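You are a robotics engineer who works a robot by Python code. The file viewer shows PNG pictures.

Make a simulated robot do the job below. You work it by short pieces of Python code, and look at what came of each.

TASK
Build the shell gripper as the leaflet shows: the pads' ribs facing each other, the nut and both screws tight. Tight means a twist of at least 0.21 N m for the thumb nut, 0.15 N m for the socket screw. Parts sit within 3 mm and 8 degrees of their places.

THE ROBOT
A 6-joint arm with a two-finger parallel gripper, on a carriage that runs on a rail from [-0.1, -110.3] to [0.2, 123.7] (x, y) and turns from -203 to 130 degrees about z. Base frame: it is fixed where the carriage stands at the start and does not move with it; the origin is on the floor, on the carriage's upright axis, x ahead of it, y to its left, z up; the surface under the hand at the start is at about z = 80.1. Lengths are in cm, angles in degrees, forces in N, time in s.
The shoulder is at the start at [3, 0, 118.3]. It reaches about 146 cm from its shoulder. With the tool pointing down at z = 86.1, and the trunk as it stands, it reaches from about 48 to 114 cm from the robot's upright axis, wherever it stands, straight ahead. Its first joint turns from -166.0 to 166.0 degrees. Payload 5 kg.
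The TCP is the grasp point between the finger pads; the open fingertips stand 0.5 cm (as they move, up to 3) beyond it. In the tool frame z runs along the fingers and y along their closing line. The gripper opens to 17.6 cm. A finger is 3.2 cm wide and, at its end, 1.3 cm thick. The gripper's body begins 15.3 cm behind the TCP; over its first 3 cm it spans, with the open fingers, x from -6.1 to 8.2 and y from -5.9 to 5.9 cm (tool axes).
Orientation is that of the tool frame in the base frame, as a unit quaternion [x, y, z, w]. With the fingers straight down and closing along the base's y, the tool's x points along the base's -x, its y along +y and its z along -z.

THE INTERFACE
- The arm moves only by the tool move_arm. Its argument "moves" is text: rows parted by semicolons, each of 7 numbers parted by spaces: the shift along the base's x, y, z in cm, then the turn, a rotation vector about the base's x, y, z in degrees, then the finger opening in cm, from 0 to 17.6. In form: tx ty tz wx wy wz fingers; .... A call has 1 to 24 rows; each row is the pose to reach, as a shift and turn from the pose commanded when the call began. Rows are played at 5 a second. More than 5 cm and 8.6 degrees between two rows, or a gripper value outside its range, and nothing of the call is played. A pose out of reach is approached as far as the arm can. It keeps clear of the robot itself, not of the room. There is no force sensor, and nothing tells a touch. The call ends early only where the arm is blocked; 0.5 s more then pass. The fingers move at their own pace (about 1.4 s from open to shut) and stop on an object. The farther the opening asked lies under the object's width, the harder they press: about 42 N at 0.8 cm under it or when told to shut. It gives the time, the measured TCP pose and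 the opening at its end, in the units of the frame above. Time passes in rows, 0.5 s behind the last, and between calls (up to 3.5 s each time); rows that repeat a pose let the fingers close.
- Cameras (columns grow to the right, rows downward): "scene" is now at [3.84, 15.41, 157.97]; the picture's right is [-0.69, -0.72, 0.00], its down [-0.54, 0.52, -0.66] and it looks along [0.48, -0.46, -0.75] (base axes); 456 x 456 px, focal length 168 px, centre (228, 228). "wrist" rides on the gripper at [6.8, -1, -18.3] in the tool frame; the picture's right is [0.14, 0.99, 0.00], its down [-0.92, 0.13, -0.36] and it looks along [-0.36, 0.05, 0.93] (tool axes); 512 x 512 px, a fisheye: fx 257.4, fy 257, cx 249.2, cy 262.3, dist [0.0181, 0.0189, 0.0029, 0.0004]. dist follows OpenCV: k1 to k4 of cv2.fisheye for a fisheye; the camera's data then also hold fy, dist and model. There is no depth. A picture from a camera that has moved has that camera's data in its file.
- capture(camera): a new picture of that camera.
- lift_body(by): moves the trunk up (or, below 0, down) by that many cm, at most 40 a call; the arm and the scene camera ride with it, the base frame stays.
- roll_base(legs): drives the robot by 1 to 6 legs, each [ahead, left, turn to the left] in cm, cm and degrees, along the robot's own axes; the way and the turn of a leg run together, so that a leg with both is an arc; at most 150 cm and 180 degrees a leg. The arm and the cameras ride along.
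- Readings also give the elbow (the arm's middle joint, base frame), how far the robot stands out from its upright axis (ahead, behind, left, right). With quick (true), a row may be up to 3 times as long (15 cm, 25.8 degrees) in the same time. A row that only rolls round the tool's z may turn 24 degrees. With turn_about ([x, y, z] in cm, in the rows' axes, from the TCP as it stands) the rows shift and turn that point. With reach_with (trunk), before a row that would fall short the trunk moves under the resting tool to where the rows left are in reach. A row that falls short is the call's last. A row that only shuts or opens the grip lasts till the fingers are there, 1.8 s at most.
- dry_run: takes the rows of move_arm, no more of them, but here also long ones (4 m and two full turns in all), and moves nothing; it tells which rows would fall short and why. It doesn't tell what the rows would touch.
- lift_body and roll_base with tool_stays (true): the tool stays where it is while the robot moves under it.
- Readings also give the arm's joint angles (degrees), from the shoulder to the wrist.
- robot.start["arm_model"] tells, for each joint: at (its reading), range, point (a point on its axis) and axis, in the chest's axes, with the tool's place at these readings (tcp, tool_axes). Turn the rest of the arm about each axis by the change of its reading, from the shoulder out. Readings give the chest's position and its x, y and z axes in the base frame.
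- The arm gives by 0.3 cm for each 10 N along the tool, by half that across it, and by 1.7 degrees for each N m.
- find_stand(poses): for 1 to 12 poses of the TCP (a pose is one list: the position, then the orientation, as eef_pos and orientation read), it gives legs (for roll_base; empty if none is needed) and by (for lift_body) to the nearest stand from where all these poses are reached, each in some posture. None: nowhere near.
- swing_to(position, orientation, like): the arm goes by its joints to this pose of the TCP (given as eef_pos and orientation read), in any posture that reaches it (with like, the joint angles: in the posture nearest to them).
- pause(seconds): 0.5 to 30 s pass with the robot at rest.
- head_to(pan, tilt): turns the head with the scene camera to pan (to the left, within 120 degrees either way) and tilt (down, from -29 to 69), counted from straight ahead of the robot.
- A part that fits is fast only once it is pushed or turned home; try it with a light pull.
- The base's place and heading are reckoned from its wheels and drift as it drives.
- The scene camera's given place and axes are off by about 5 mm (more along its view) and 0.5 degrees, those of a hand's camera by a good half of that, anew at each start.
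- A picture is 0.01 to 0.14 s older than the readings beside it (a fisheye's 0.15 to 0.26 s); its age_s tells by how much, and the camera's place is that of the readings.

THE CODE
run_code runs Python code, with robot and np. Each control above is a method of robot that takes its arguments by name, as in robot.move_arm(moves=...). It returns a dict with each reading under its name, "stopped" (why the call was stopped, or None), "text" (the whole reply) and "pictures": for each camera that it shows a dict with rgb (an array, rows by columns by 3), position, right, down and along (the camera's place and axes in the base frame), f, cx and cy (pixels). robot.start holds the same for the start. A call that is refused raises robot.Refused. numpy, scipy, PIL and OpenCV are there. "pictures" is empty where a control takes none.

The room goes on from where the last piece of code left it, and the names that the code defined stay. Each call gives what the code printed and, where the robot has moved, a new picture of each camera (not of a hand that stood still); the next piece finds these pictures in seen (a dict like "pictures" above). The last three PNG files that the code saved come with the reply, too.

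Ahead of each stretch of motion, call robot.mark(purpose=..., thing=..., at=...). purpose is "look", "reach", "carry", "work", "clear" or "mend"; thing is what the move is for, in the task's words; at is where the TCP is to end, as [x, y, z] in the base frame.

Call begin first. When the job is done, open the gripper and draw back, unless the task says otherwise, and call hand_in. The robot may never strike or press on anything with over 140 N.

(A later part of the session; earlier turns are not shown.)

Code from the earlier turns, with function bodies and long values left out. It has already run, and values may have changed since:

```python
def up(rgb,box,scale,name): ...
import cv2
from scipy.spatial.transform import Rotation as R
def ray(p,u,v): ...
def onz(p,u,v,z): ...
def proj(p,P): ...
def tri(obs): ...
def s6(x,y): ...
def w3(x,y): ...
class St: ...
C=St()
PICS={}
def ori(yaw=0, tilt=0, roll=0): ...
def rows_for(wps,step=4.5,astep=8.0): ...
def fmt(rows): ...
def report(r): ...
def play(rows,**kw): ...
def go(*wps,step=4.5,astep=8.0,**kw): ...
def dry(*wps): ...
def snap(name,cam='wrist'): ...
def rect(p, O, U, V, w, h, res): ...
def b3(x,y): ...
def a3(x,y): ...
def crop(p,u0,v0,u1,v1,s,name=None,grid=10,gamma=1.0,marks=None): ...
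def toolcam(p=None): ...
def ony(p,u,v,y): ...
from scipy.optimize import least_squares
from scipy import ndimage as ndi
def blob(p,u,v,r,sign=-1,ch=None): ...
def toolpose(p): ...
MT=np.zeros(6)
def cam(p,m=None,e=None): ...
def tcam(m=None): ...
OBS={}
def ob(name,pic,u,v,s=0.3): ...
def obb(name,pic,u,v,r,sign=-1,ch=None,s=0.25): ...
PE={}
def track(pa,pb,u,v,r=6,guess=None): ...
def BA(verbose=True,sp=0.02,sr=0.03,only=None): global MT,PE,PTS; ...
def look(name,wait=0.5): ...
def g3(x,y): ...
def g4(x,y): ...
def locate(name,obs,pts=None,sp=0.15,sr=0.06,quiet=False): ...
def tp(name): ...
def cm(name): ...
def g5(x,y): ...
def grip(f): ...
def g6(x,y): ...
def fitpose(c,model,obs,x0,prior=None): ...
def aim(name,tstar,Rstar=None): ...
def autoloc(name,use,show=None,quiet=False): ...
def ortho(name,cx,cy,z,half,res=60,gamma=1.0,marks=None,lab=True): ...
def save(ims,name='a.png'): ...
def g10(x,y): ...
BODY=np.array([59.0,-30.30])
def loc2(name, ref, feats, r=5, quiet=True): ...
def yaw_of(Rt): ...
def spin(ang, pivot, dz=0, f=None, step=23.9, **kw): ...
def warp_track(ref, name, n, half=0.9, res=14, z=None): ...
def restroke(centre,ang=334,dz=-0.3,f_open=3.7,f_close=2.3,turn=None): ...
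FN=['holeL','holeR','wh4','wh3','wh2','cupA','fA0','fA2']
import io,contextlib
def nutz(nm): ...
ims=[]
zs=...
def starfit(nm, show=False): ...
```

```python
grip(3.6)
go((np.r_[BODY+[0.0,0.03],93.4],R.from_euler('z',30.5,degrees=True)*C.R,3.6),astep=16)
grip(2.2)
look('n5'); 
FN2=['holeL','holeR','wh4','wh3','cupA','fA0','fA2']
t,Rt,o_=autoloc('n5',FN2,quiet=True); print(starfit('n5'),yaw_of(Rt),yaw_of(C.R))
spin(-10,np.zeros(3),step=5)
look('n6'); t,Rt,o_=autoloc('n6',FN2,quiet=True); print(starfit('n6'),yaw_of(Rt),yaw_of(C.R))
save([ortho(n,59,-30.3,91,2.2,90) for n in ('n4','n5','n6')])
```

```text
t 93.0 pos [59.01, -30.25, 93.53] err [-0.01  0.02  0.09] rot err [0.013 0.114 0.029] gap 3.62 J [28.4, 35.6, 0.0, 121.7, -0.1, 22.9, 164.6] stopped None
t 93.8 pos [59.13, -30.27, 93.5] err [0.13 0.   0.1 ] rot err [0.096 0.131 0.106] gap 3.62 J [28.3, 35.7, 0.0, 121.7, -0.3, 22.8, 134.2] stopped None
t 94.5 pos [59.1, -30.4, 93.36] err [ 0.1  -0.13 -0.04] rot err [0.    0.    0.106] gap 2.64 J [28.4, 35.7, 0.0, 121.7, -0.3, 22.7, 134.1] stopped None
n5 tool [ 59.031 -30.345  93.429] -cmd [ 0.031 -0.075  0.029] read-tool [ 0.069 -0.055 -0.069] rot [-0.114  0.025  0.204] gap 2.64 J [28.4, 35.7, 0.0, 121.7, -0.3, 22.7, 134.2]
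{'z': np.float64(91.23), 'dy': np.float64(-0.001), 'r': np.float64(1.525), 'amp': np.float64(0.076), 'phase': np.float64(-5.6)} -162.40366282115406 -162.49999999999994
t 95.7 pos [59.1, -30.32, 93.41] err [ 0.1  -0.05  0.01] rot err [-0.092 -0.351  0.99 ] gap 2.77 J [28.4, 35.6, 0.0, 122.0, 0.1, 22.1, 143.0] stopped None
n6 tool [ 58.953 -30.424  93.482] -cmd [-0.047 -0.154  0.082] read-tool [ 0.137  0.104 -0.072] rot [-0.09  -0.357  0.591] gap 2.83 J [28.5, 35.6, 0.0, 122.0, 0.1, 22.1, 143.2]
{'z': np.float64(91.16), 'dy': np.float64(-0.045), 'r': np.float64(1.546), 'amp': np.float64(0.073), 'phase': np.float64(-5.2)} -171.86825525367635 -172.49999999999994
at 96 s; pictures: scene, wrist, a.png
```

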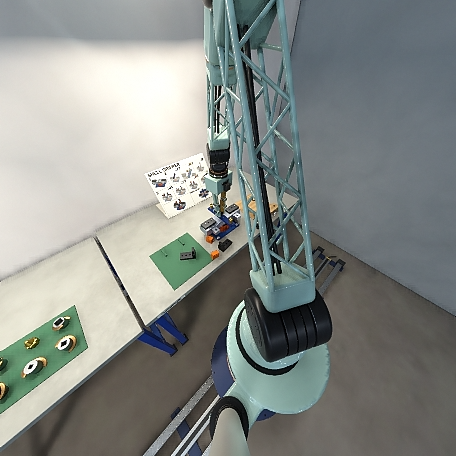

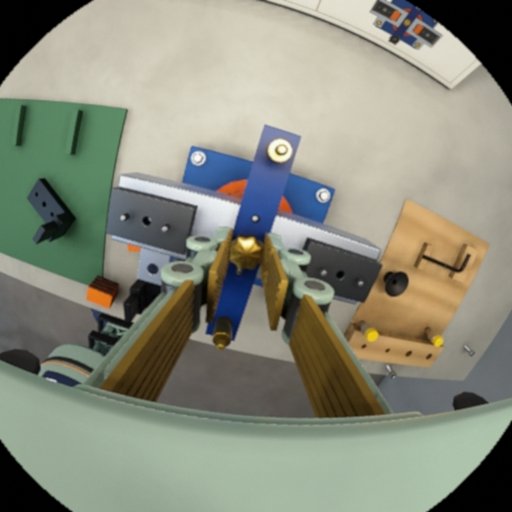

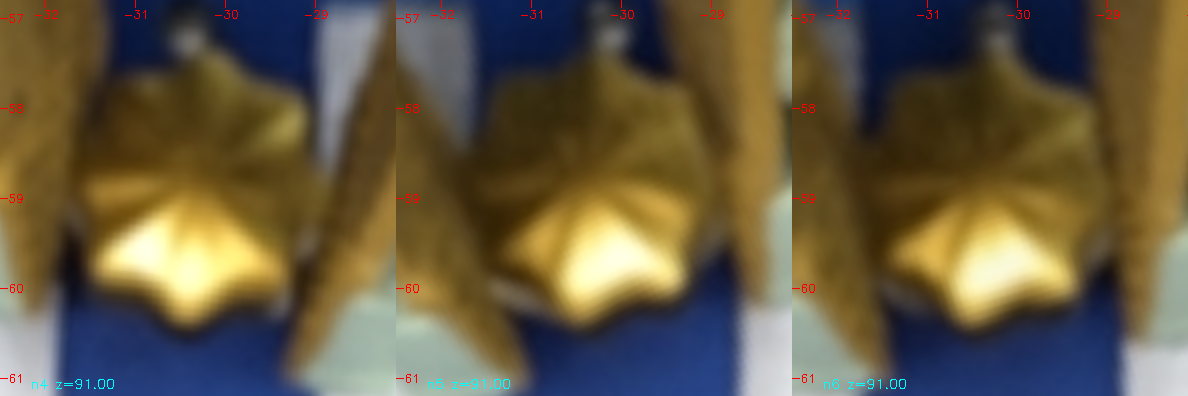

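```python
def view(name,P,half,res=60,gamma=1.0,marks=None):
    # upright pinhole view toward the point P (world z is up in the picture)
    c=cm(name); P=np.array(P,float); d=P-c['position']; d/=np.linalg.norm(d)
    U=np.cross(d,[0,0,1.]); U/=np.linalg.norm(U); V=np.cross(d,U)
    im=rect(c,P-half*U-half*V,U,V,2*half,2*half,res)
    im=(255*(im/255.)**gamma).astype(np.uint8)
    for m in (marks if marks is not None else []):
        e=np.array(m)-c['position']; e=e*((P-c['position'])@d)/(e@d)+c['position']-P
        cv2.drawMarker(im,(int(round((e@U+half)*res)),int(round((e@V+half)*res))),(0,255,0),cv2.MARKER_CROSS,7,1)
    cv2.putText(im,'%s az %.0f off-vert %.0f'%(name,np.degrees(np.arctan2(d[1],d[0])),np.degrees(np.arccos(-d[2]))),(5,im.shape[0]-8),0,0.45,(255,0,0),1)
    return im
def axis(P,zs): return [[P[0],P[1],z] for z in zs]
zsx=[80,81,82,83,84]
save([[view(n,PTS['cupA'],3.2,62,0.55,axis(PTS['cupA'],zsx)) for n in ('w9','w11','w12','n6')],[view(n,PTS['cupB'],3.2,62,0.55,axis(PTS['cupB'],zsx)) for n in ('w9','w11','w12','n4')]])
```

```text
at 96 s; pictures: a.png
```

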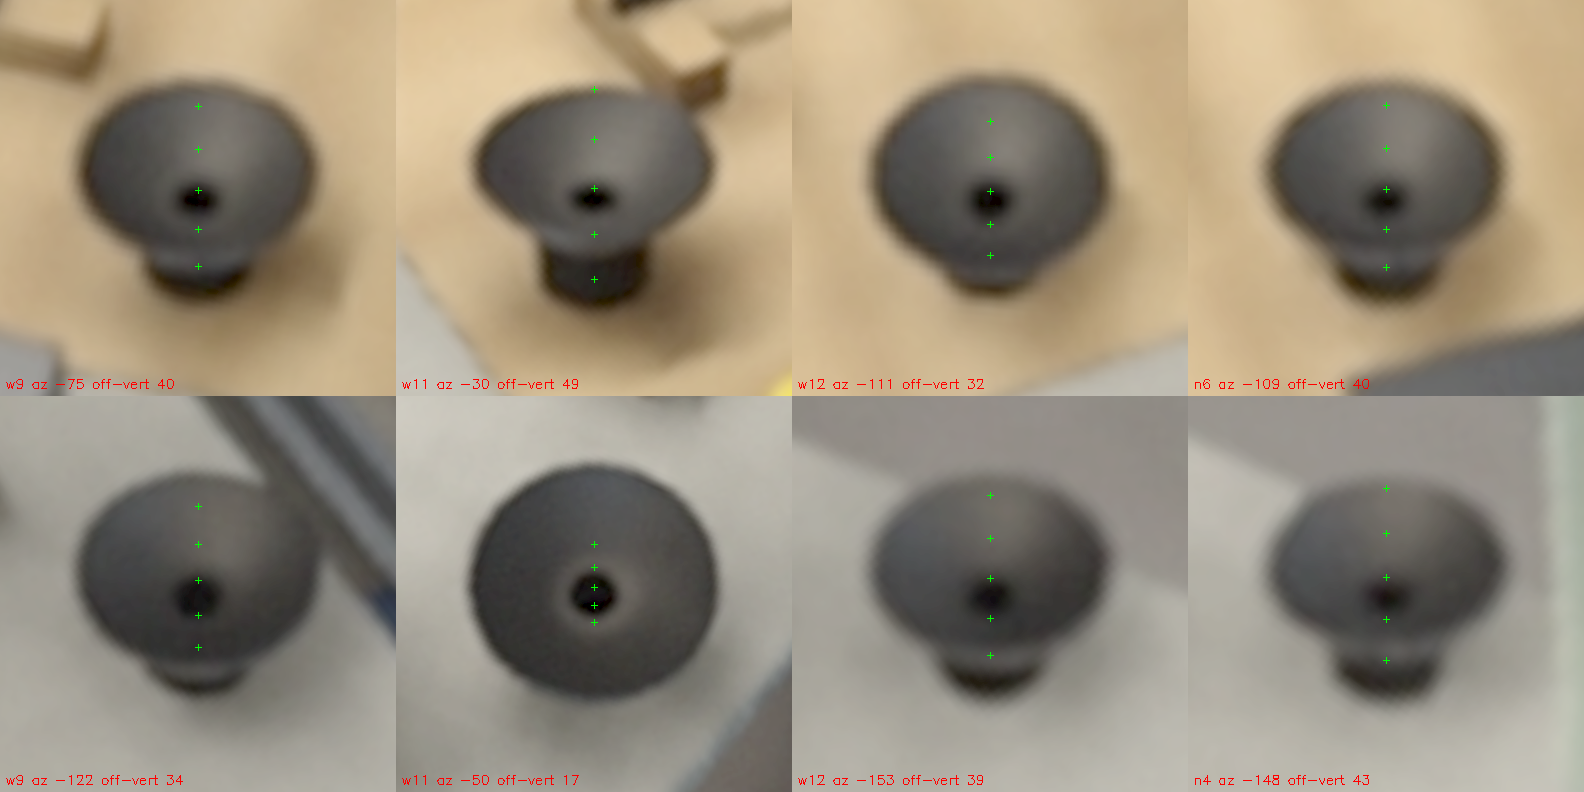

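```python
robot.mark(purpose='clear',thing='thumb nut',at=[59,-31,96])
grip(4.0)
robot.mark(purpose='reach',thing='suction cup',at=[57.63,-52.36,84.25])
go(([59,-30.6,96],None,4.6),([58,-46,96.2],ori(-166),5.2),([57.7,-51.8,93.5],ori(-162)),([57.65,-52.35,88],ori(-160),None,3))
p=look('c0')
c=cam(p)
crop(p,0,60,512,400,3,'a.png',grid=20,marks=[proj(c,P) for P in PTS.values()])
```

```text
t 97.0 pos [59.02, -30.33, 93.45] err [ 0.02 -0.06  0.05] rot err [0.229 0.015 0.067] gap 4.0 J [28.5, 35.7, 0.0, 121.7, 0.5, 22.7, 143.4] stopped None
t 99.4 pos [57.69, -52.51, 87.94] err [ 0.04 -0.16 -0.06] rot err [ 0.073  0.246 -0.19 ] gap 5.2 J [43.9, 45.6, 0.0, 106.0, 0.0, 28.6, 116.3] stopped None
c0 tool [ 57.451 -52.398  87.935] -cmd [-0.199 -0.048 -0.065] read-tool [ 0.209 -0.112 -0.025] rot [ 0.079  0.086 -0.306] gap 5.2 J [43.9, 45.6, 0.0, 106.2, 0.0, 28.3, 116.3]
at 100 s; pictures: scene, wrist, a.png
```

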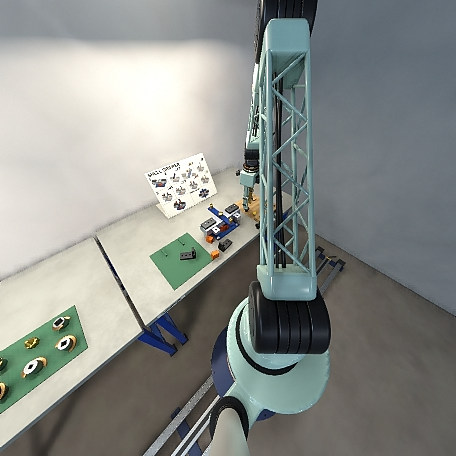

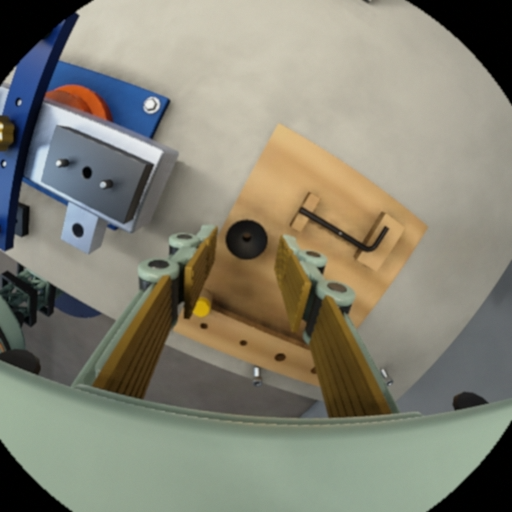

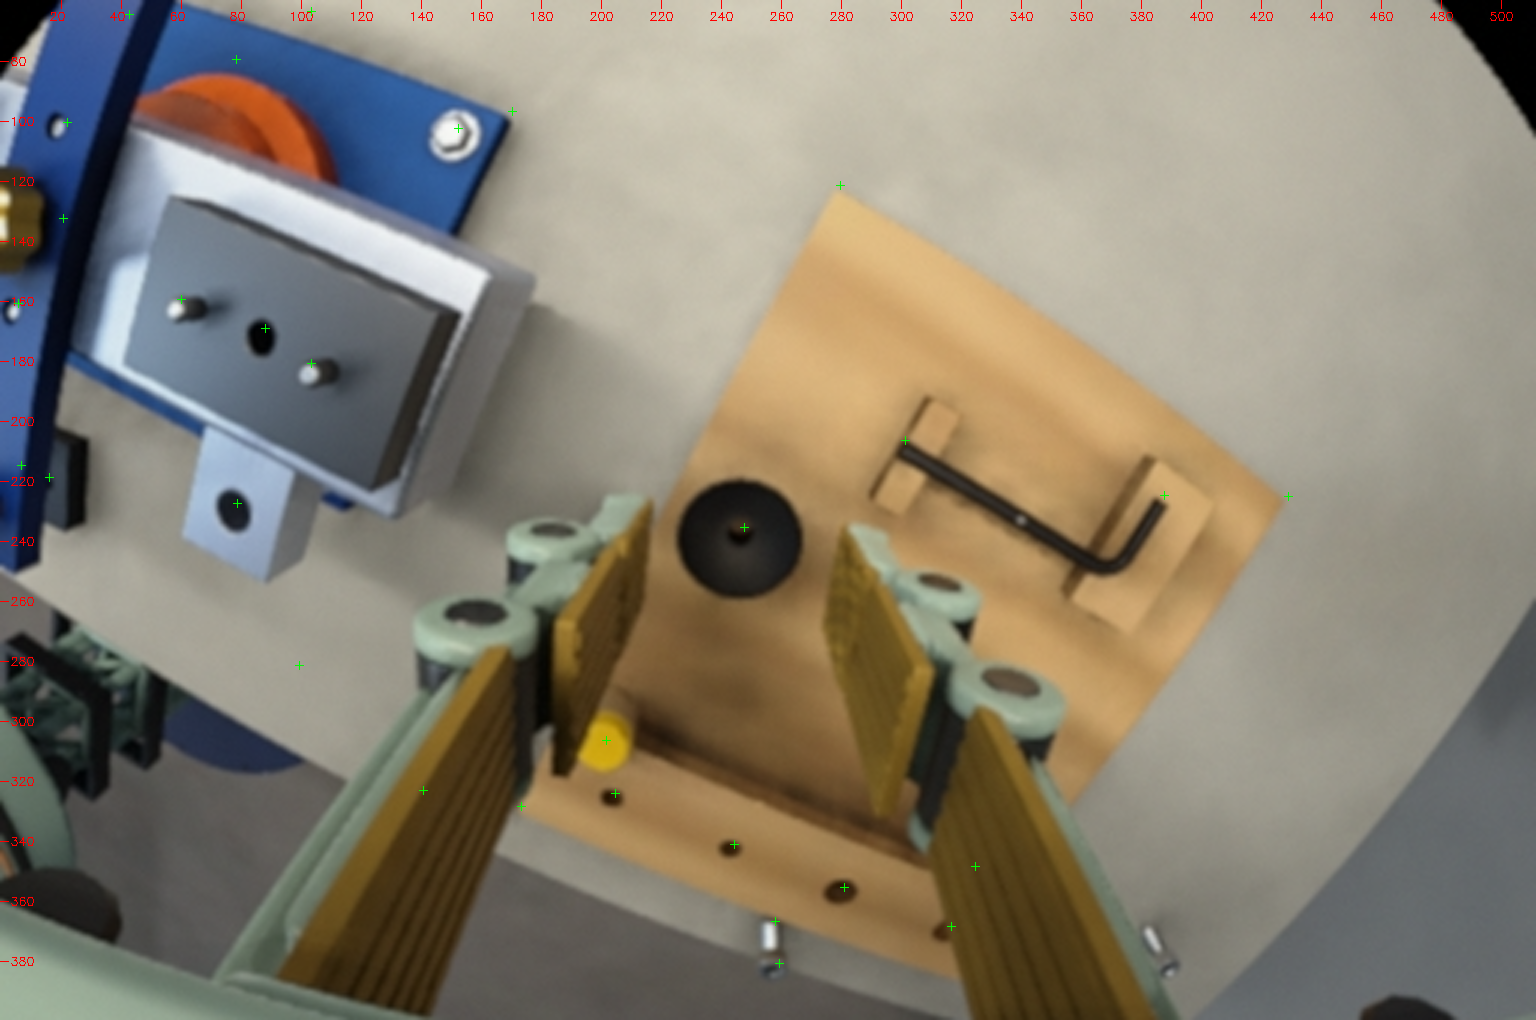

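```python
p=PICS['c0']
for n,a,r in [('holeR',(261,338),8),('blkR',(233,510),8.5),('cupA',(740,535),4.5),('wh4',(612,797),5),('wh3',(730,848),5),('wh2',(840,891),6.5)]: print(n,obb(n,'c0',*g10(*a),r,s=.3))
for n,a in [('pinRi',(177,311)),('pinRo',(310,375)),('boltR',(453,134)),('plateR',(513,119)),('board',(838,189)),('boardb',(1288,499))]: ob(n,'c0',*g10(*a),.6)
a=crop(p,280,180,410,280,10); save([a])
save([[crop(p,240,355,280,395,10),crop(p,368,355,408,395,10),crop(PICS['n6'],370,350,410,390,10),crop(PICS['n6'],450,330,490,370,10)],
      [crop(PICS['n4'],216,125,256,165,10),crop(PICS['n4'],235,315,275,355,10),crop(PICS['n6'],260,130,300,170,10),crop(PICS['n6'],202,313,242,353,10)]],'b.png')
```

```text
holeR (np.float64(86.68), np.float64(172.09))
blkR (np.float64(77.47), np.float64(229.69))
cupA (np.float64(246.13), np.float64(238.84))
wh4 (np.float64(203.38), np.float64(325.6))
wh3 (np.float64(242.85), np.float64(342.5))
wh2 (np.float64(279.66), np.float64(356.79))
at 100 s; pictures: a.png, b.png
```

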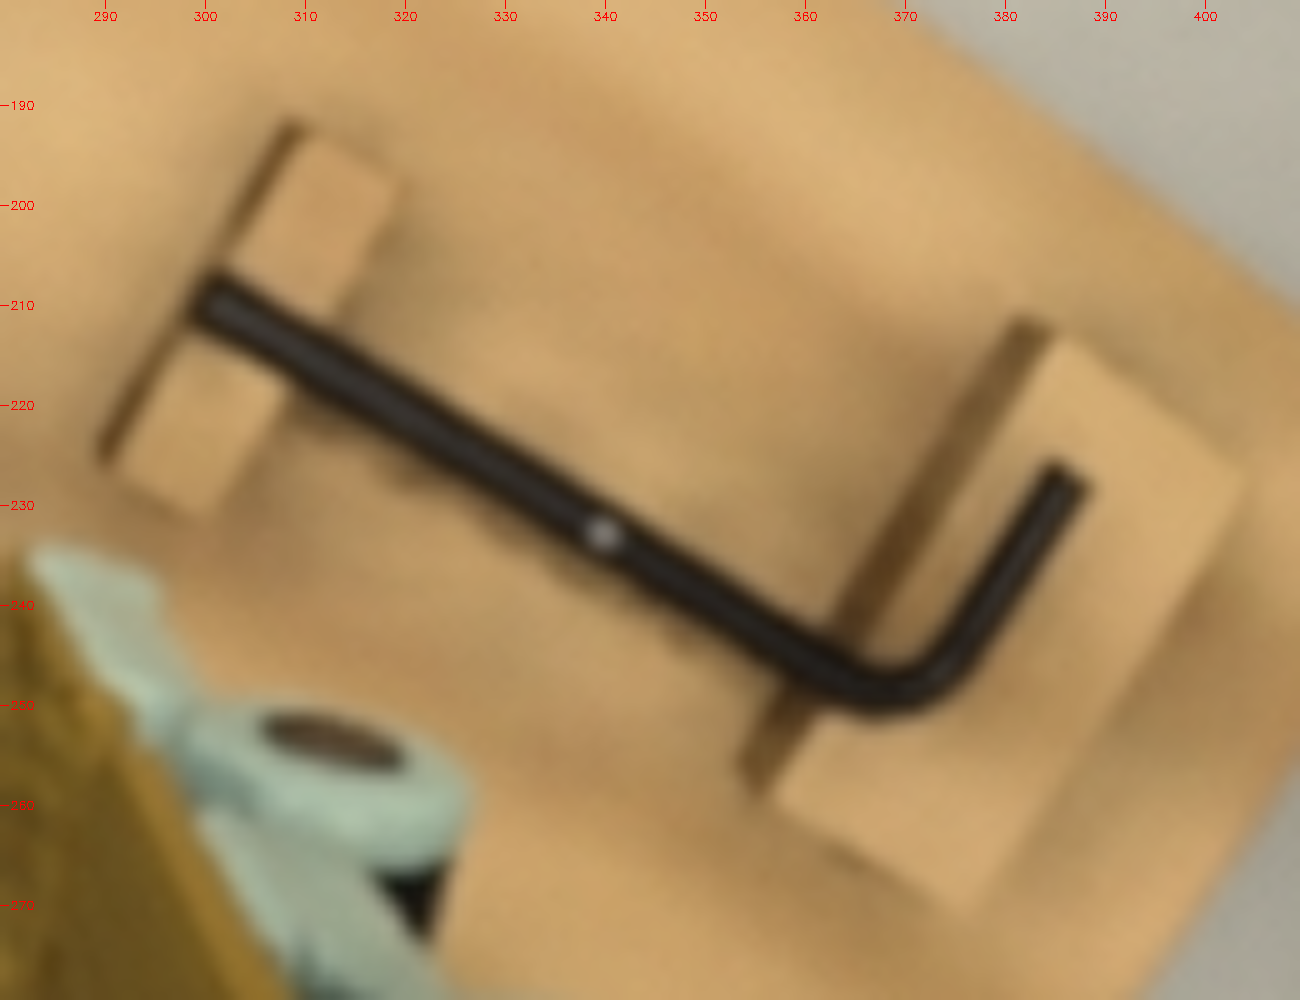

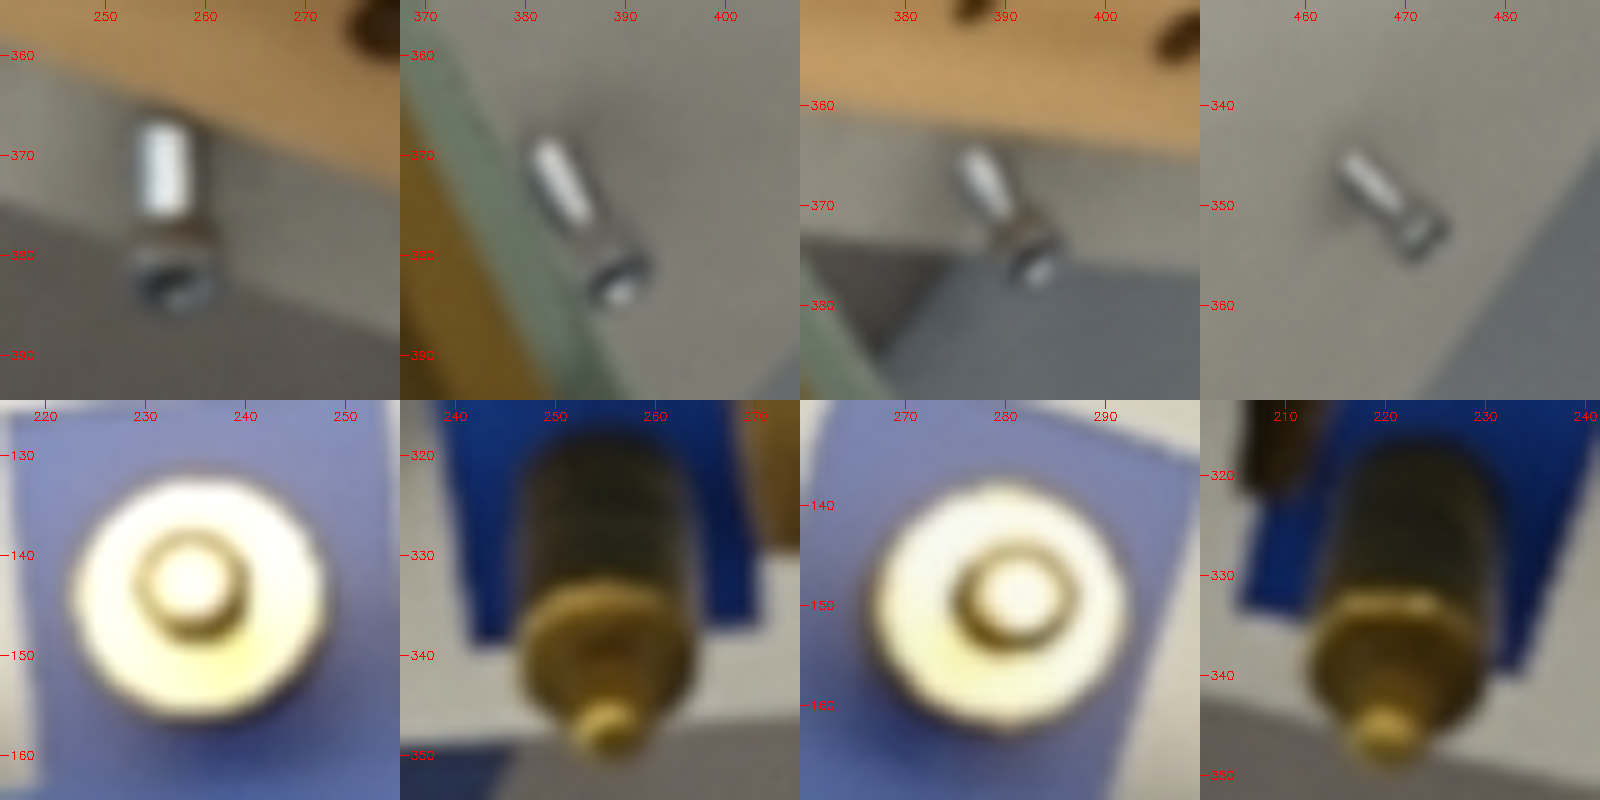

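```python
for nm,F in (('n4',FN),('n6',FN2)):
    t,Rt,o_=autoloc(nm,F,quiet=True)
    for n,o1 in o_.items(): OBS[n][nm]=o1
ob('P2','n4',235.5,144.4,.3); ob('T2','n4',234.5,142.7,.4); ob('P2','n6',279.6,150,.3); ob('T2','n6',281.4,149,.4)
ob('P1','n4',255.3,340.4,.5); ob('T1','n4',255.4,347.6,.5); ob('P1','n6',221.2,339.5,.5); ob('T1','n6',220,346.2,.5)
ob('P1','w9',262.0,143.0,.3); ob('T1','w9',262.2,142.0,.4)
ob('scrA','c0',257,382.5,.5); ob('scrA','n6',393,375.8,.5)
ob('scrB','c0',389.4,382.9,.5); ob('scrB','n6',471.8,353.3,.5); ob('scrB','w0',74.8,170.3,.6)
ob('keyS','c0',386.7,226.7,.4); ob('keyL','c0',300.3,208.8,.5)
ob('keyD','c0',339.8,233,.3); ob('keyD','w9',39.8,227,.6); ob('keyD','w0',164.8,246.3,.6); ob('keyD','w12',428.5,96.7,.6)
ob('plugA','w12',425,210.3,.5); ob('plugB','w12',489.6,161.5,.5)
BA(sp=0.11,sr=0.05,only=['P','T','cup','key','scr','hole','blk','plug','board'])
for k,e in PE.items():
    t,Rt=toolpose(PICS[k]); print(k,round(yaw_of(Rt)),e[:3],Rt.inv().apply(e[:3]))
```

```text
holeR [ 58.943 -39.524  89.946] {'c0': [-0.0, 0.0], 'n4': [0.1, -0.0], 'n6': [0.0, 0.0], 'w0': [-0.1, 0.0], 'w1': [0.0, -0.1], 'w12': [-0.1, 0.1], 'w6': [-0.0, 0.1], 'w9': [0.1, -0.0]}
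holeL [ 58.966 -21.114  89.943] {'n4': [-0.1, -0.0], 'n6': [0.2, -0.3], 'w1': [-0.0, 0.0], 'w3': [0.0, -0.1], 'w4': [0.1, -0.0], 'w5': [-0.0, -0.0], 'w6': [0.1, -0.0], 'w9': [0.1, -0.0]}
blkR [ 53.45  -38.807  87.852] {'c0': [0.0, 0.1], 'w0': [0.1, 0.1], 'w1': [-0.1, 0.0], 'w10': [-0.1, -0.1], 'w12': [0.1, 0.3], 'w6': [0.0, 0.1], 'w9': [0.1, 0.1]}
blkL [ 53.457 -21.825  87.869] {'w0': [0.0, 0.0], 'w1': [-0.1, -0.3], 'w3': [0.1, -0.4], 'w4': [-0.5, 0.2], 'w6': [0.1, 0.0], 'w9': [-0.0, 0.1]}
cupA [ 57.553 -52.34   81.893] {'c0': [0.0, -1.0], 'n4': [-0.1, 0.2], 'n6': [0.1, 0.1], 'w0': [-0.1, -0.1], 'w1': [-0.3, -0.2], 'w10': [0.1, -0.0], 'w11': [-0.0, -0.0], 'w12': [0.1, 0.0], 'w9': [-0.0, -0.1]}
board [ 68.877 -49.892  79.895] {'c0': [-0.2, 0.4], 'w0': [-0.2, 0.0], 'w1': [0.3, 0.2], 'w3': [-0.1, 0.2], 'w4': [-0.1, -0.1], 'w6': [0.1, 0.2]}
cupB [ 41.954 -45.884  81.7  ] {'w0': [0.1, 0.0], 'w10': [-0.1, -0.1], 'w11': [0.0, 0.1], 'w12': [0.0, 0.1], 'w9': [-0.0, 0.1]}
plugA [ 49.847 -51.351  84.534] {'w0': [0.0, 0.2], 'w10': [-0.1, -0.1], 'w12': [0.1, 0.0], 'w9': [0.1, -0.1]}
plugB [ 50.77  -65.644  84.124] {'w0': [0.1, 0.1], 'w10': [0.2, -0.2], 'w12': [0.3, -0.1]}
scrA [ 41.405 -62.37   82.662] {'c0': [0.2, 0.1], 'n6': [-0.1, -0.6], 'w0': [0.4, -0.4], 'w10': [0.1, 0.2], 'w9': [-0.4, -0.4]}
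scrAb [ 41.398 -62.379  79.91 ] {'w10': [-0.1, 0.0], 'w9': [0.2, -0.0]}
keyS [ 65.628 -64.554  81.817] {'c0': [-0.0, 0.0], 'w0': [0.2, 0.0], 'w10': [-0.1, -0.2], 'w9': [-0.0, 0.3]}
keyL [ 62.487 -55.574  81.534] {'c0': [-0.1, -0.1], 'w0': [0.1, 0.3], 'w10': [-0.0, -0.4], 'w9': [-0.4, -0.0]}
boardb [ 68.938 -70.848  80.034] {'c0': [-0.0, 0.1], 'w10': [-0.2, -0.0], 'w9': [0.4, 0.4]}
P2 [ 67.448 -30.406  92.274] {'n4': [0.1, -0.2], 'n6': [-0.2, 0.2], 'w12': [-0.2, -0.1], 'w9': [-0.2, -0.0]}
T2 [ 67.459 -30.406  93.353] {'n4': [0.2, 0.0], 'n6': [-0.1, 0.1], 'w12': [-0.3, -0.1], 'w9': [-0.1, -0.1]}
P1 [ 50.53  -30.361  92.386] {'n4': [-0.2, 0.2], 'n6': [-0.2, -0.2], 'w9': [-0.1, -0.0]}
T1 [ 50.544 -30.352  93.417] {'n4': [-0.2, -0.0], 'n6': [-0.1, 0.0], 'w9': [-0.1, -0.0]}
scrB [ 48.522 -80.661  82.653] {'c0': [-0.3, -0.3], 'n6': [0.4, 0.3], 'w0': [-0.2, -0.0]}
keyD [ 62.418 -60.278  81.876] {'c0': [0.0, 0.1], 'w0': [0.3, 0.1], 'w12': [-0.2, -0.0], 'w9': [0.2, 0.2]}
MT [-0.031  0.312  0.425  0.095 -0.301 -0.114] sd [0.025 0.02  0.116 0.03  0.047 0.081] cost 66.94273009952359 394
c0 -160 [ 0.16  -0.    -0.047] [0.151 0.054 0.047]
n4 167 [0.013 0.054 0.093] [ 0.001 -0.055 -0.093]
n6 -172 [ 0.136  0.09  -0.084] [ 0.147 -0.07   0.084]
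w0 0 [-0.03   0.148  0.002] [ 0.03   0.148 -0.002]
w1 0 [-0.318 -0.037 -0.057] [ 0.321 -0.038 -0.03 ]
w10 11 [-0.045 -0.039 -0.009] [ 0.052 -0.03   0.01 ]
w11 11 [-0.03   0.021 -0.006] [0.026 0.027 0.006]
w12 141 [ 0.095 -0.009 -0.032] [ 0.079 -0.053  0.033]
w2b 0 [-0.085  0.014 -0.169] [0.182 0.014 0.051]
w3 18 [-0.023 -0.154  0.04 ] [ 0.064 -0.14  -0.048]
w4 48 [-0.117 -0.104  0.076] [ 0.156  0.017 -0.077]
w5 48 [ 0.06  -0.037  0.146] [-0.009 -0.069 -0.146]
w6 0 [ 0.087  0.063 -0.004] [-0.087  0.063  0.002]
w9 0 [-0.147 -0.043 -0.001] [ 0.147 -0.044 -0.   ]
at 100 s; pictures: none, as the robot has not moved
```

```python
TG=np.array([6.79,-1.0,-18.26]); MT[0]+=0.07
del OBS['cupA']['c0']
BA(sp=0.10,sr=0.05,only=['P','T','cup','hole'])
t,Rt=tp('c0'); print(t-C.p)
q=aim('c0',np.r_[PTS['cupA'][:2],84.4])[0]
go((q,None,4.9,2.0))
grip(3.0)
p=look('c1')
t,Rt,o_=autoloc('c1',['holeR','blkR','wh4','wh3','wh2']); print(t-C.p, Rt.inv().apply(PTS['cupA']-t))
crop(p,205,205,295,295,9,'a.png',gamma=0.6,marks=[proj(cm('c1'),PTS['cupA'])])
```

```text
holeR [ 58.925 -39.542  89.908] {'c0': [-0.0, -0.0], 'n4': [0.1, -0.0], 'n6': [-0.0, 0.1], 'w0': [-0.2, 0.0], 'w1': [0.0, -0.1], 'w12': [-0.1, 0.1], 'w6': [-0.0, 0.1], 'w9': [0.1, -0.0]}
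holeL [ 58.947 -21.113  89.907] {'n4': [-0.1, -0.0], 'n6': [0.2, -0.2], 'w1': [-0.0, 0.0], 'w3': [0.0, -0.1], 'w4': [0.1, -0.0], 'w5': [-0.0, -0.0], 'w6': [0.1, -0.0], 'w9': [0.1, -0.0]}
cupA [ 57.552 -52.368  81.837] {'n4': [-0.1, 0.1], 'n6': [0.2, -0.0], 'w0': [-0.1, -0.1], 'w1': [-0.3, -0.1], 'w10': [0.1, -0.0], 'w11': [0.0, -0.0], 'w12': [-0.0, -0.1], 'w9': [0.0, 0.0]}
cupB [ 41.922 -45.905  81.658] {'w0': [0.1, 0.0], 'w10': [-0.1, -0.1], 'w11': [0.0, 0.1], 'w12': [0.0, 0.1], 'w9': [-0.0, 0.1]}
P2 [ 67.441 -30.413  92.237] {'n4': [0.1, -0.2], 'n6': [-0.2, 0.2], 'w12': [-0.2, -0.1], 'w9': [-0.2, -0.0]}
T2 [ 67.453 -30.412  93.317] {'n4': [0.2, 0.0], 'n6': [-0.1, 0.1], 'w12': [-0.3, -0.1], 'w9': [-0.1, -0.1]}
P1 [ 50.503 -30.369  92.348] {'n4': [-0.2, 0.2], 'n6': [-0.2, -0.2], 'w9': [-0.1, -0.0]}
T1 [ 50.517 -30.36   93.38 ] {'n4': [-0.2, -0.0], 'n6': [-0.2, 0.0], 'w9': [-0.1, -0.0]}
MT [ 0.027  0.312  0.44   0.096 -0.309 -0.115] sd [0.024 0.02  0.111 0.03  0.046 0.077] cost 60.03147794486668 392
[-0.047 -0.071 -0.118]
t 100.9 pos [57.58, -52.36, 84.49] err [-0.019 -0.064 -0.028] rot err [ 0.093  0.133 -0.19 ] gap 4.89 J [43.8, 48.0, 0.0, 106.5, 0.0, 25.5, 116.3] stopped None
t 102.0 pos [57.59, -52.37, 84.47] err [-0.009 -0.074 -0.048] rot err [ 0.    0.   -0.19] gap 3.89 J [43.8, 48.0, 0.0, 106.6, 0.0, 25.4, 116.3] stopped None
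c1 tool [ 57.516 -52.184  84.559] -cmd [-0.083  0.112  0.04 ] read-tool [ 0.074 -0.186 -0.089] rot [-0.021  0.071 -0.23 ] gap 3.89 J [43.8, 48.0, 0.0, 106.6, 0.0, 25.4, 116.3]
c1 e [-0.027 -0.012 -0.087  0.005  0.009 -0.011] tool [ 57.489 -52.196  84.472] res {'holeR': [0.1, -0.1], 'blkR': [-0.1, 0.2], 'wh4': [-0.0, 0.0], 'wh3': [-0.1, 0.1], 'wh2': [-0.0, -0.1]}
[-0.11   0.1   -0.046] [0.005 0.183 2.635]
at 103 s; pictures: scene, wrist, a.png
```

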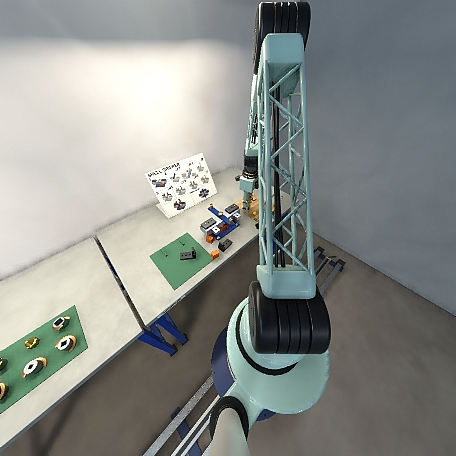

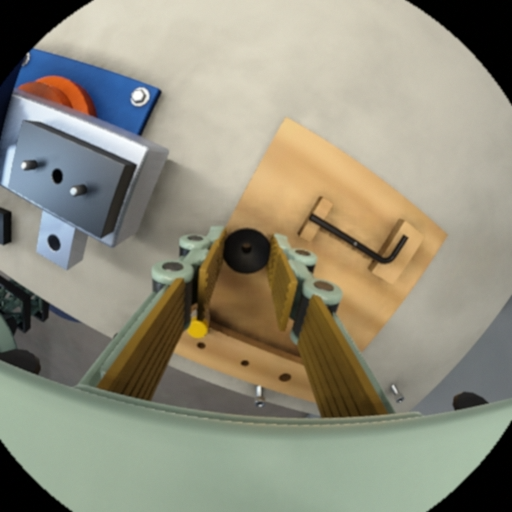

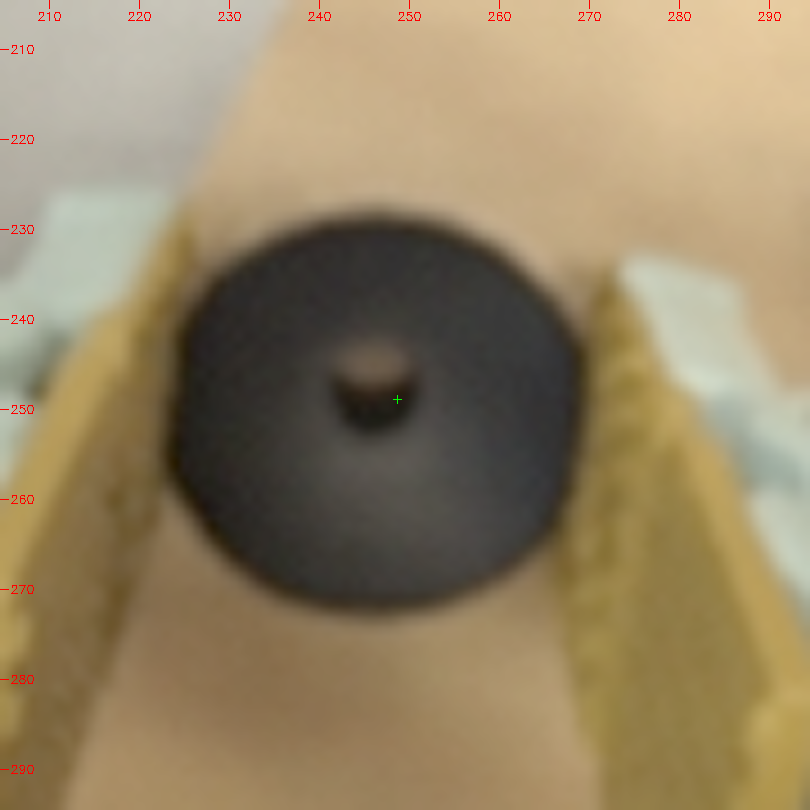

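```python
def cupfit(nm,zr):
    p=PICS[nm]; tc=tcam(); tc['rgb']=p['rgb']; res=50; h=2.6
    im=rect(tc,[-h,-h,zr],[0,1,0],[1,0,0],2*h,2*h,res).astype(float).max(2)
    pts=[]
    for a in np.r_[np.arange(-50,51,4),np.arange(130,231,4)]:
        d=np.array([np.cos(np.radians(a)),np.sin(np.radians(a))]); rr=np.arange(1.4,2.5,0.01)
        val=ndi.map_coordinates(im,[(h+rr*d[0])*res-.5,(h+rr*d[1])*res-.5],order=1)
        g=ndi.gaussian_filter1d(val,5,order=1); k=np.argmax(g)
        if g[k]>0.6: pts.append(rr[k]*d)
    pts=np.array(pts)
    s=least_squares(lambda x:np.hypot(*(pts-x[:2]).T)-x[2],[0,0,1.9],loss='soft_l1',f_scale=0.02)
    return s.x,len(pts),np.std(s.fun)
tc=tcam()
print(cupfit('c1',1.85),onz(tc,246.1,247.7,2.635))
CUP=np.array([0.04,-0.03,84.47-80.05])
robot.mark(purpose='carry',thing='suction cup',at=[67.45,-30.41,96.7])
Rs=ori(-150); ts=np.r_[PTS['T2'][:2],93.9]-Rs.apply(CUP)
go((C.p+[0,0,4],),([59,-50,95],ori(-158)),([65,-38,99.5],ori(-153)),(ts+[0,-0.3,1.2],Rs),(ts+[0.05,0,0.05],))
p=look('c2')
crop(p,0,60,512,400,3,'a.png',grid=20,marks=[proj(cam(p),PTS[n]) for n in ('holeL','holeR','blkL','blkR','pinLi','pinLo','pinRi','pinRo','T1','T2','fA0','fA2','wh4','wh3','wh2','cupB','plugA','keyD','matc','board')])
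```

```text
(array([ 0.031, -0.01 ,  1.951]), 52, np.float64(0.010407817027325112)) [ 0.074 -0.037  2.635]
t 105.0 pos [67.4, -30.53, 98.41] err [-0.083 -0.072  0.04 ] rot err [ 0.14  -0.081  0.018] gap 3.89 J [25.4, 35.7, 0.0, 110.7, 0.2, 33.6, 124.4] stopped None
c2 tool [ 67.424 -30.441  98.356] -cmd [-0.059  0.017 -0.014] read-tool [-0.004 -0.059  0.034] rot [ 0.091 -0.078 -0.012] gap 3.89 J [25.4, 35.7, 0.0, 110.7, 0.1, 33.6, 124.5]
at 105 s; pictures: scene, wrist, a.png
```

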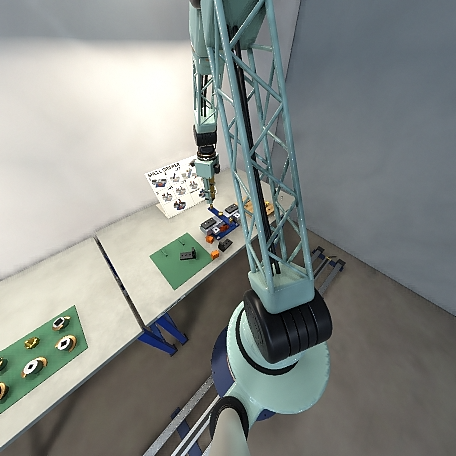

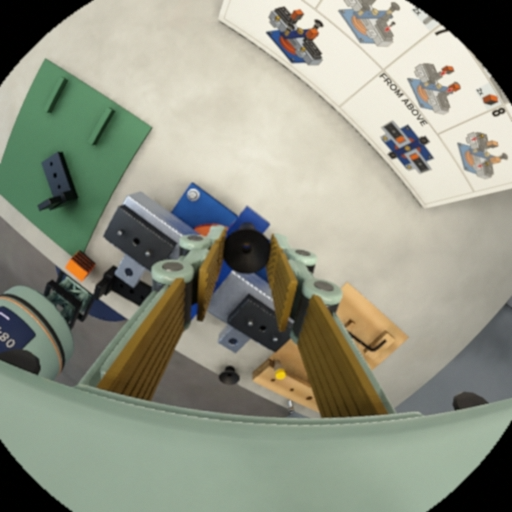

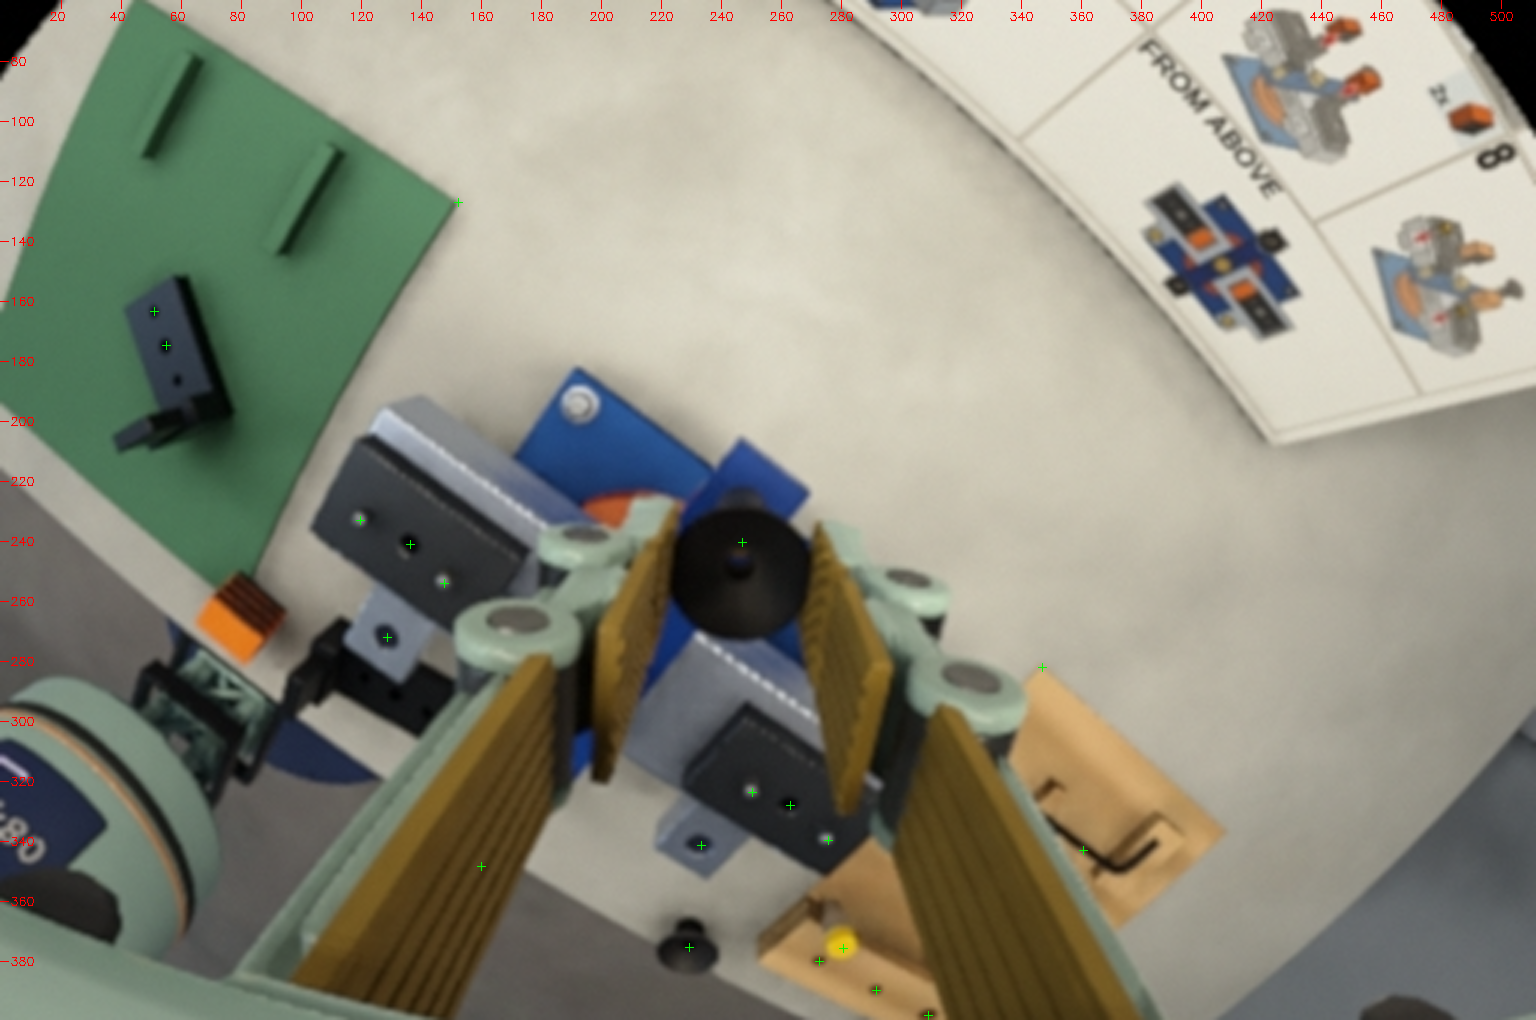

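```python
FC=['holeL','holeR','blkL','blkR','fA0','fA2','wh4','wh3']
t,Rt,o_=autoloc('c2',FC)
print(cupfit('c2',1.85))
CUP=np.array([0.04,-0.02,4.42])
print('cup bottom',t+Rt.apply(CUP),'post',PTS['T2'],PTS['P2'])
c=cm('c2'); P=PTS['P2']
ring=[[P[0]+.88*np.cos(a),P[1]+.88*np.sin(a),89.45] for a in np.linspace(0,6.28,16)]
crop(PICS['c2'],205,195,295,285,9,'a.png',gamma=0.5,marks=[proj(c,x) for x in ring+[[P[0]+1.99,P[1]+1.6,89.43],[P[0]+1.99,P[1]-1.6,89.43]]])
```

```text
c2 e [ 0.025 -0.048  0.084 -0.006 -0.014 -0.041] tool [ 67.449 -30.489  98.44 ] res {'holeL': [-0.2, 0.1], 'holeR': [-0.1, 0.1], 'blkL': [0.1, 0.1], 'blkR': [0.3, 0.2], 'fA0': [0.1, -0.2], 'fA2': [0.0, -0.2], 'wh4': [-0.1, -0.0], 'wh3': [-0.0, -0.1]}
(array([ 0.025, -0.003,  1.952]), 52, np.float64(0.13152892214959824))
cup bottom [ 67.48  -30.445  94.02 ] post [ 67.453 -30.412  93.317] [ 67.441 -30.413  92.237]
at 105 s; pictures: a.png
```

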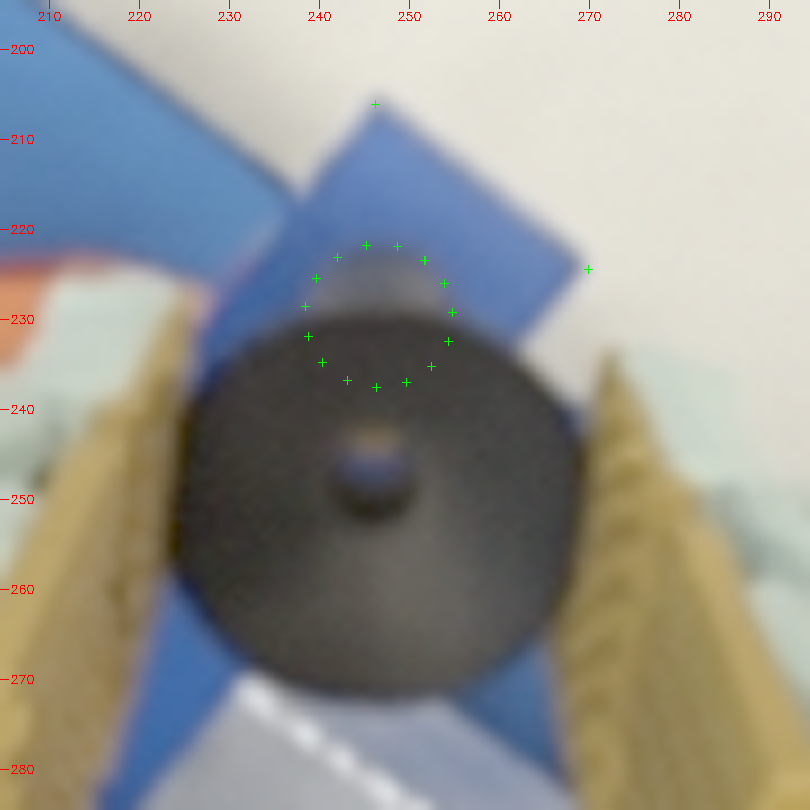

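```python
q=C.p+[-0.02,0.03,0]
go((q+[0,0,-0.6],),(q+[0,0,-1.1],),(q+[0,0,-1.6],))
p=look('c3'); t,Rt,o_=autoloc('c3',FC,quiet=True)
print('cup bottom',t+Rt.apply(CUP),'true-cmd',t-C.p,cupfit('c3',1.85))
save([crop(PICS[n],205,195,295,285,8,gamma=0.5) for n in ('c2','c3')])
```

```text
t 106.3 pos [67.41, -30.48, 96.86] err [-0.053 -0.052  0.09 ] rot err [0.111 0.03  0.018] gap 3.89 J [25.4, 36.9, 0.0, 111.1, 0.1, 32.1, 124.5] stopped None
c3 tool [ 67.46  -30.458  96.802] -cmd [-0.003 -0.03   0.032] read-tool [-0.07  -0.002  0.068] rot [-0.254 -0.294 -0.041] gap 3.89 J [25.3, 36.7, 0.0, 111.4, -0.2, 31.5, 124.9]
cup bottom [ 67.531 -30.442  92.406] true-cmd [ 0.02  -0.033  0.056] (array([ 0.026, -0.002,  1.953]), 52, np.float64(0.09148285346905083))
at 107 s; pictures: scene, wrist, a.png
```

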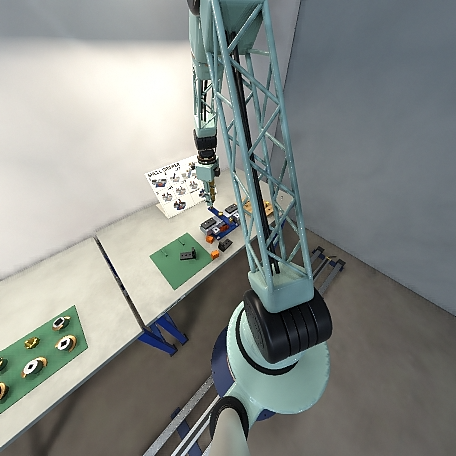

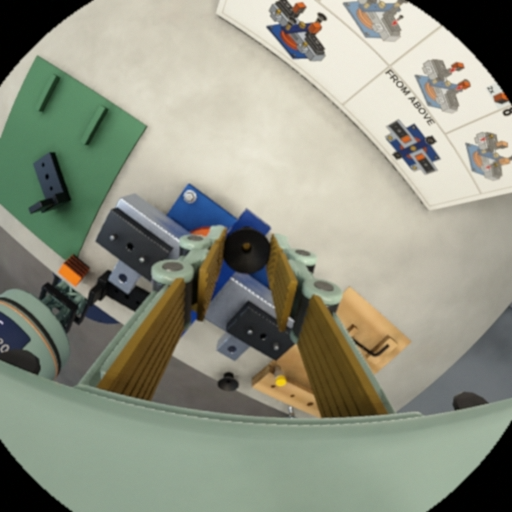

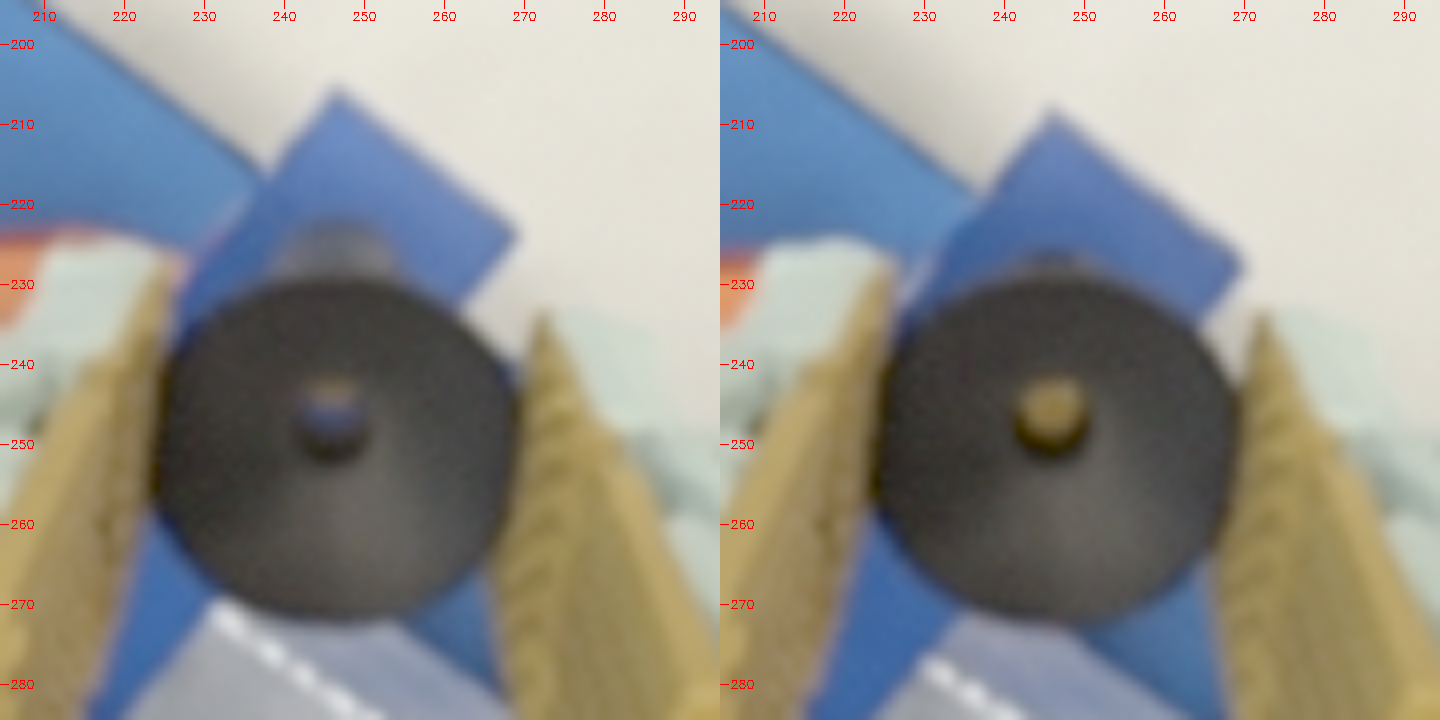

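```python
robot.mark(purpose='work',thing='suction cup',at=[67.45,-30.45,96.6])
q=C.p+[-0.04,0.02,0]
go((q+[0,0,-0.4],),(q+[0,0,-0.8],))
p=look('c4'); t,Rt,o_=autoloc('c4',FC,quiet=True)
print('cup bottom',t+Rt.apply(CUP),'true-cmd',t-C.p,cupfit('c4',1.85))
zseat=t[2]
go((np.r_[C.p[:2],zseat+0.1],))
p=look('c5'); t,Rt,o_=autoloc('c5',FC,quiet=True)
print('cup bottom',t+Rt.apply(CUP),'true-cmd',t-C.p,cupfit('c5',1.85))
save([crop(PICS[n],205,195,295,285,6,gamma=0.5) for n in ('c3','c4','c5')])
```

```text
t 107.3 pos [67.38, -30.45, 96.87] err [-0.043 -0.042  0.9  ] rot err [-0.383 -0.34   0.018] gap 3.89 J [25.2, 36.8, 0.0, 111.4, -0.3, 31.3, 125.0] stopped None
c4 tool [ 67.471 -30.447  96.814] -cmd [ 0.048 -0.039  0.844] read-tool [-0.091 -0.003  0.056] rot [-0.421 -0.407  0.018] gap 3.89 J [25.2, 36.8, 0.0, 111.5, -0.3, 31.3, 125.0]
cup bottom [ 67.537 -30.417  92.407] true-cmd [ 0.057 -0.015  0.857] (array([ 0.028, -0.007,  1.955]), 52, np.float64(0.09259627539135853))
t 108.3 pos [67.38, -30.45, 96.87] err [-0.043 -0.042 -0.057] rot err [-0.464 -0.48   0.128] gap 3.89 J [25.2, 36.6, 0.0, 111.6, -0.4, 31.3, 125.0] stopped None
c5 tool [ 67.465 -30.445  96.818] -cmd [ 0.042 -0.037 -0.109] read-tool [-0.085 -0.005  0.052] rot [-0.441 -0.383  0.043] gap 3.89 J [25.2, 36.7, 0.0, 111.6, -0.4, 31.3, 125.0]
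cup bottom [ 67.534 -30.419  92.396] true-cmd [ 0.055 -0.016 -0.111] (array([ 0.024, -0.006,  1.957]), 52, np.float64(0.09303314241217331))
at 109 s; pictures: scene, wrist, a.png
```

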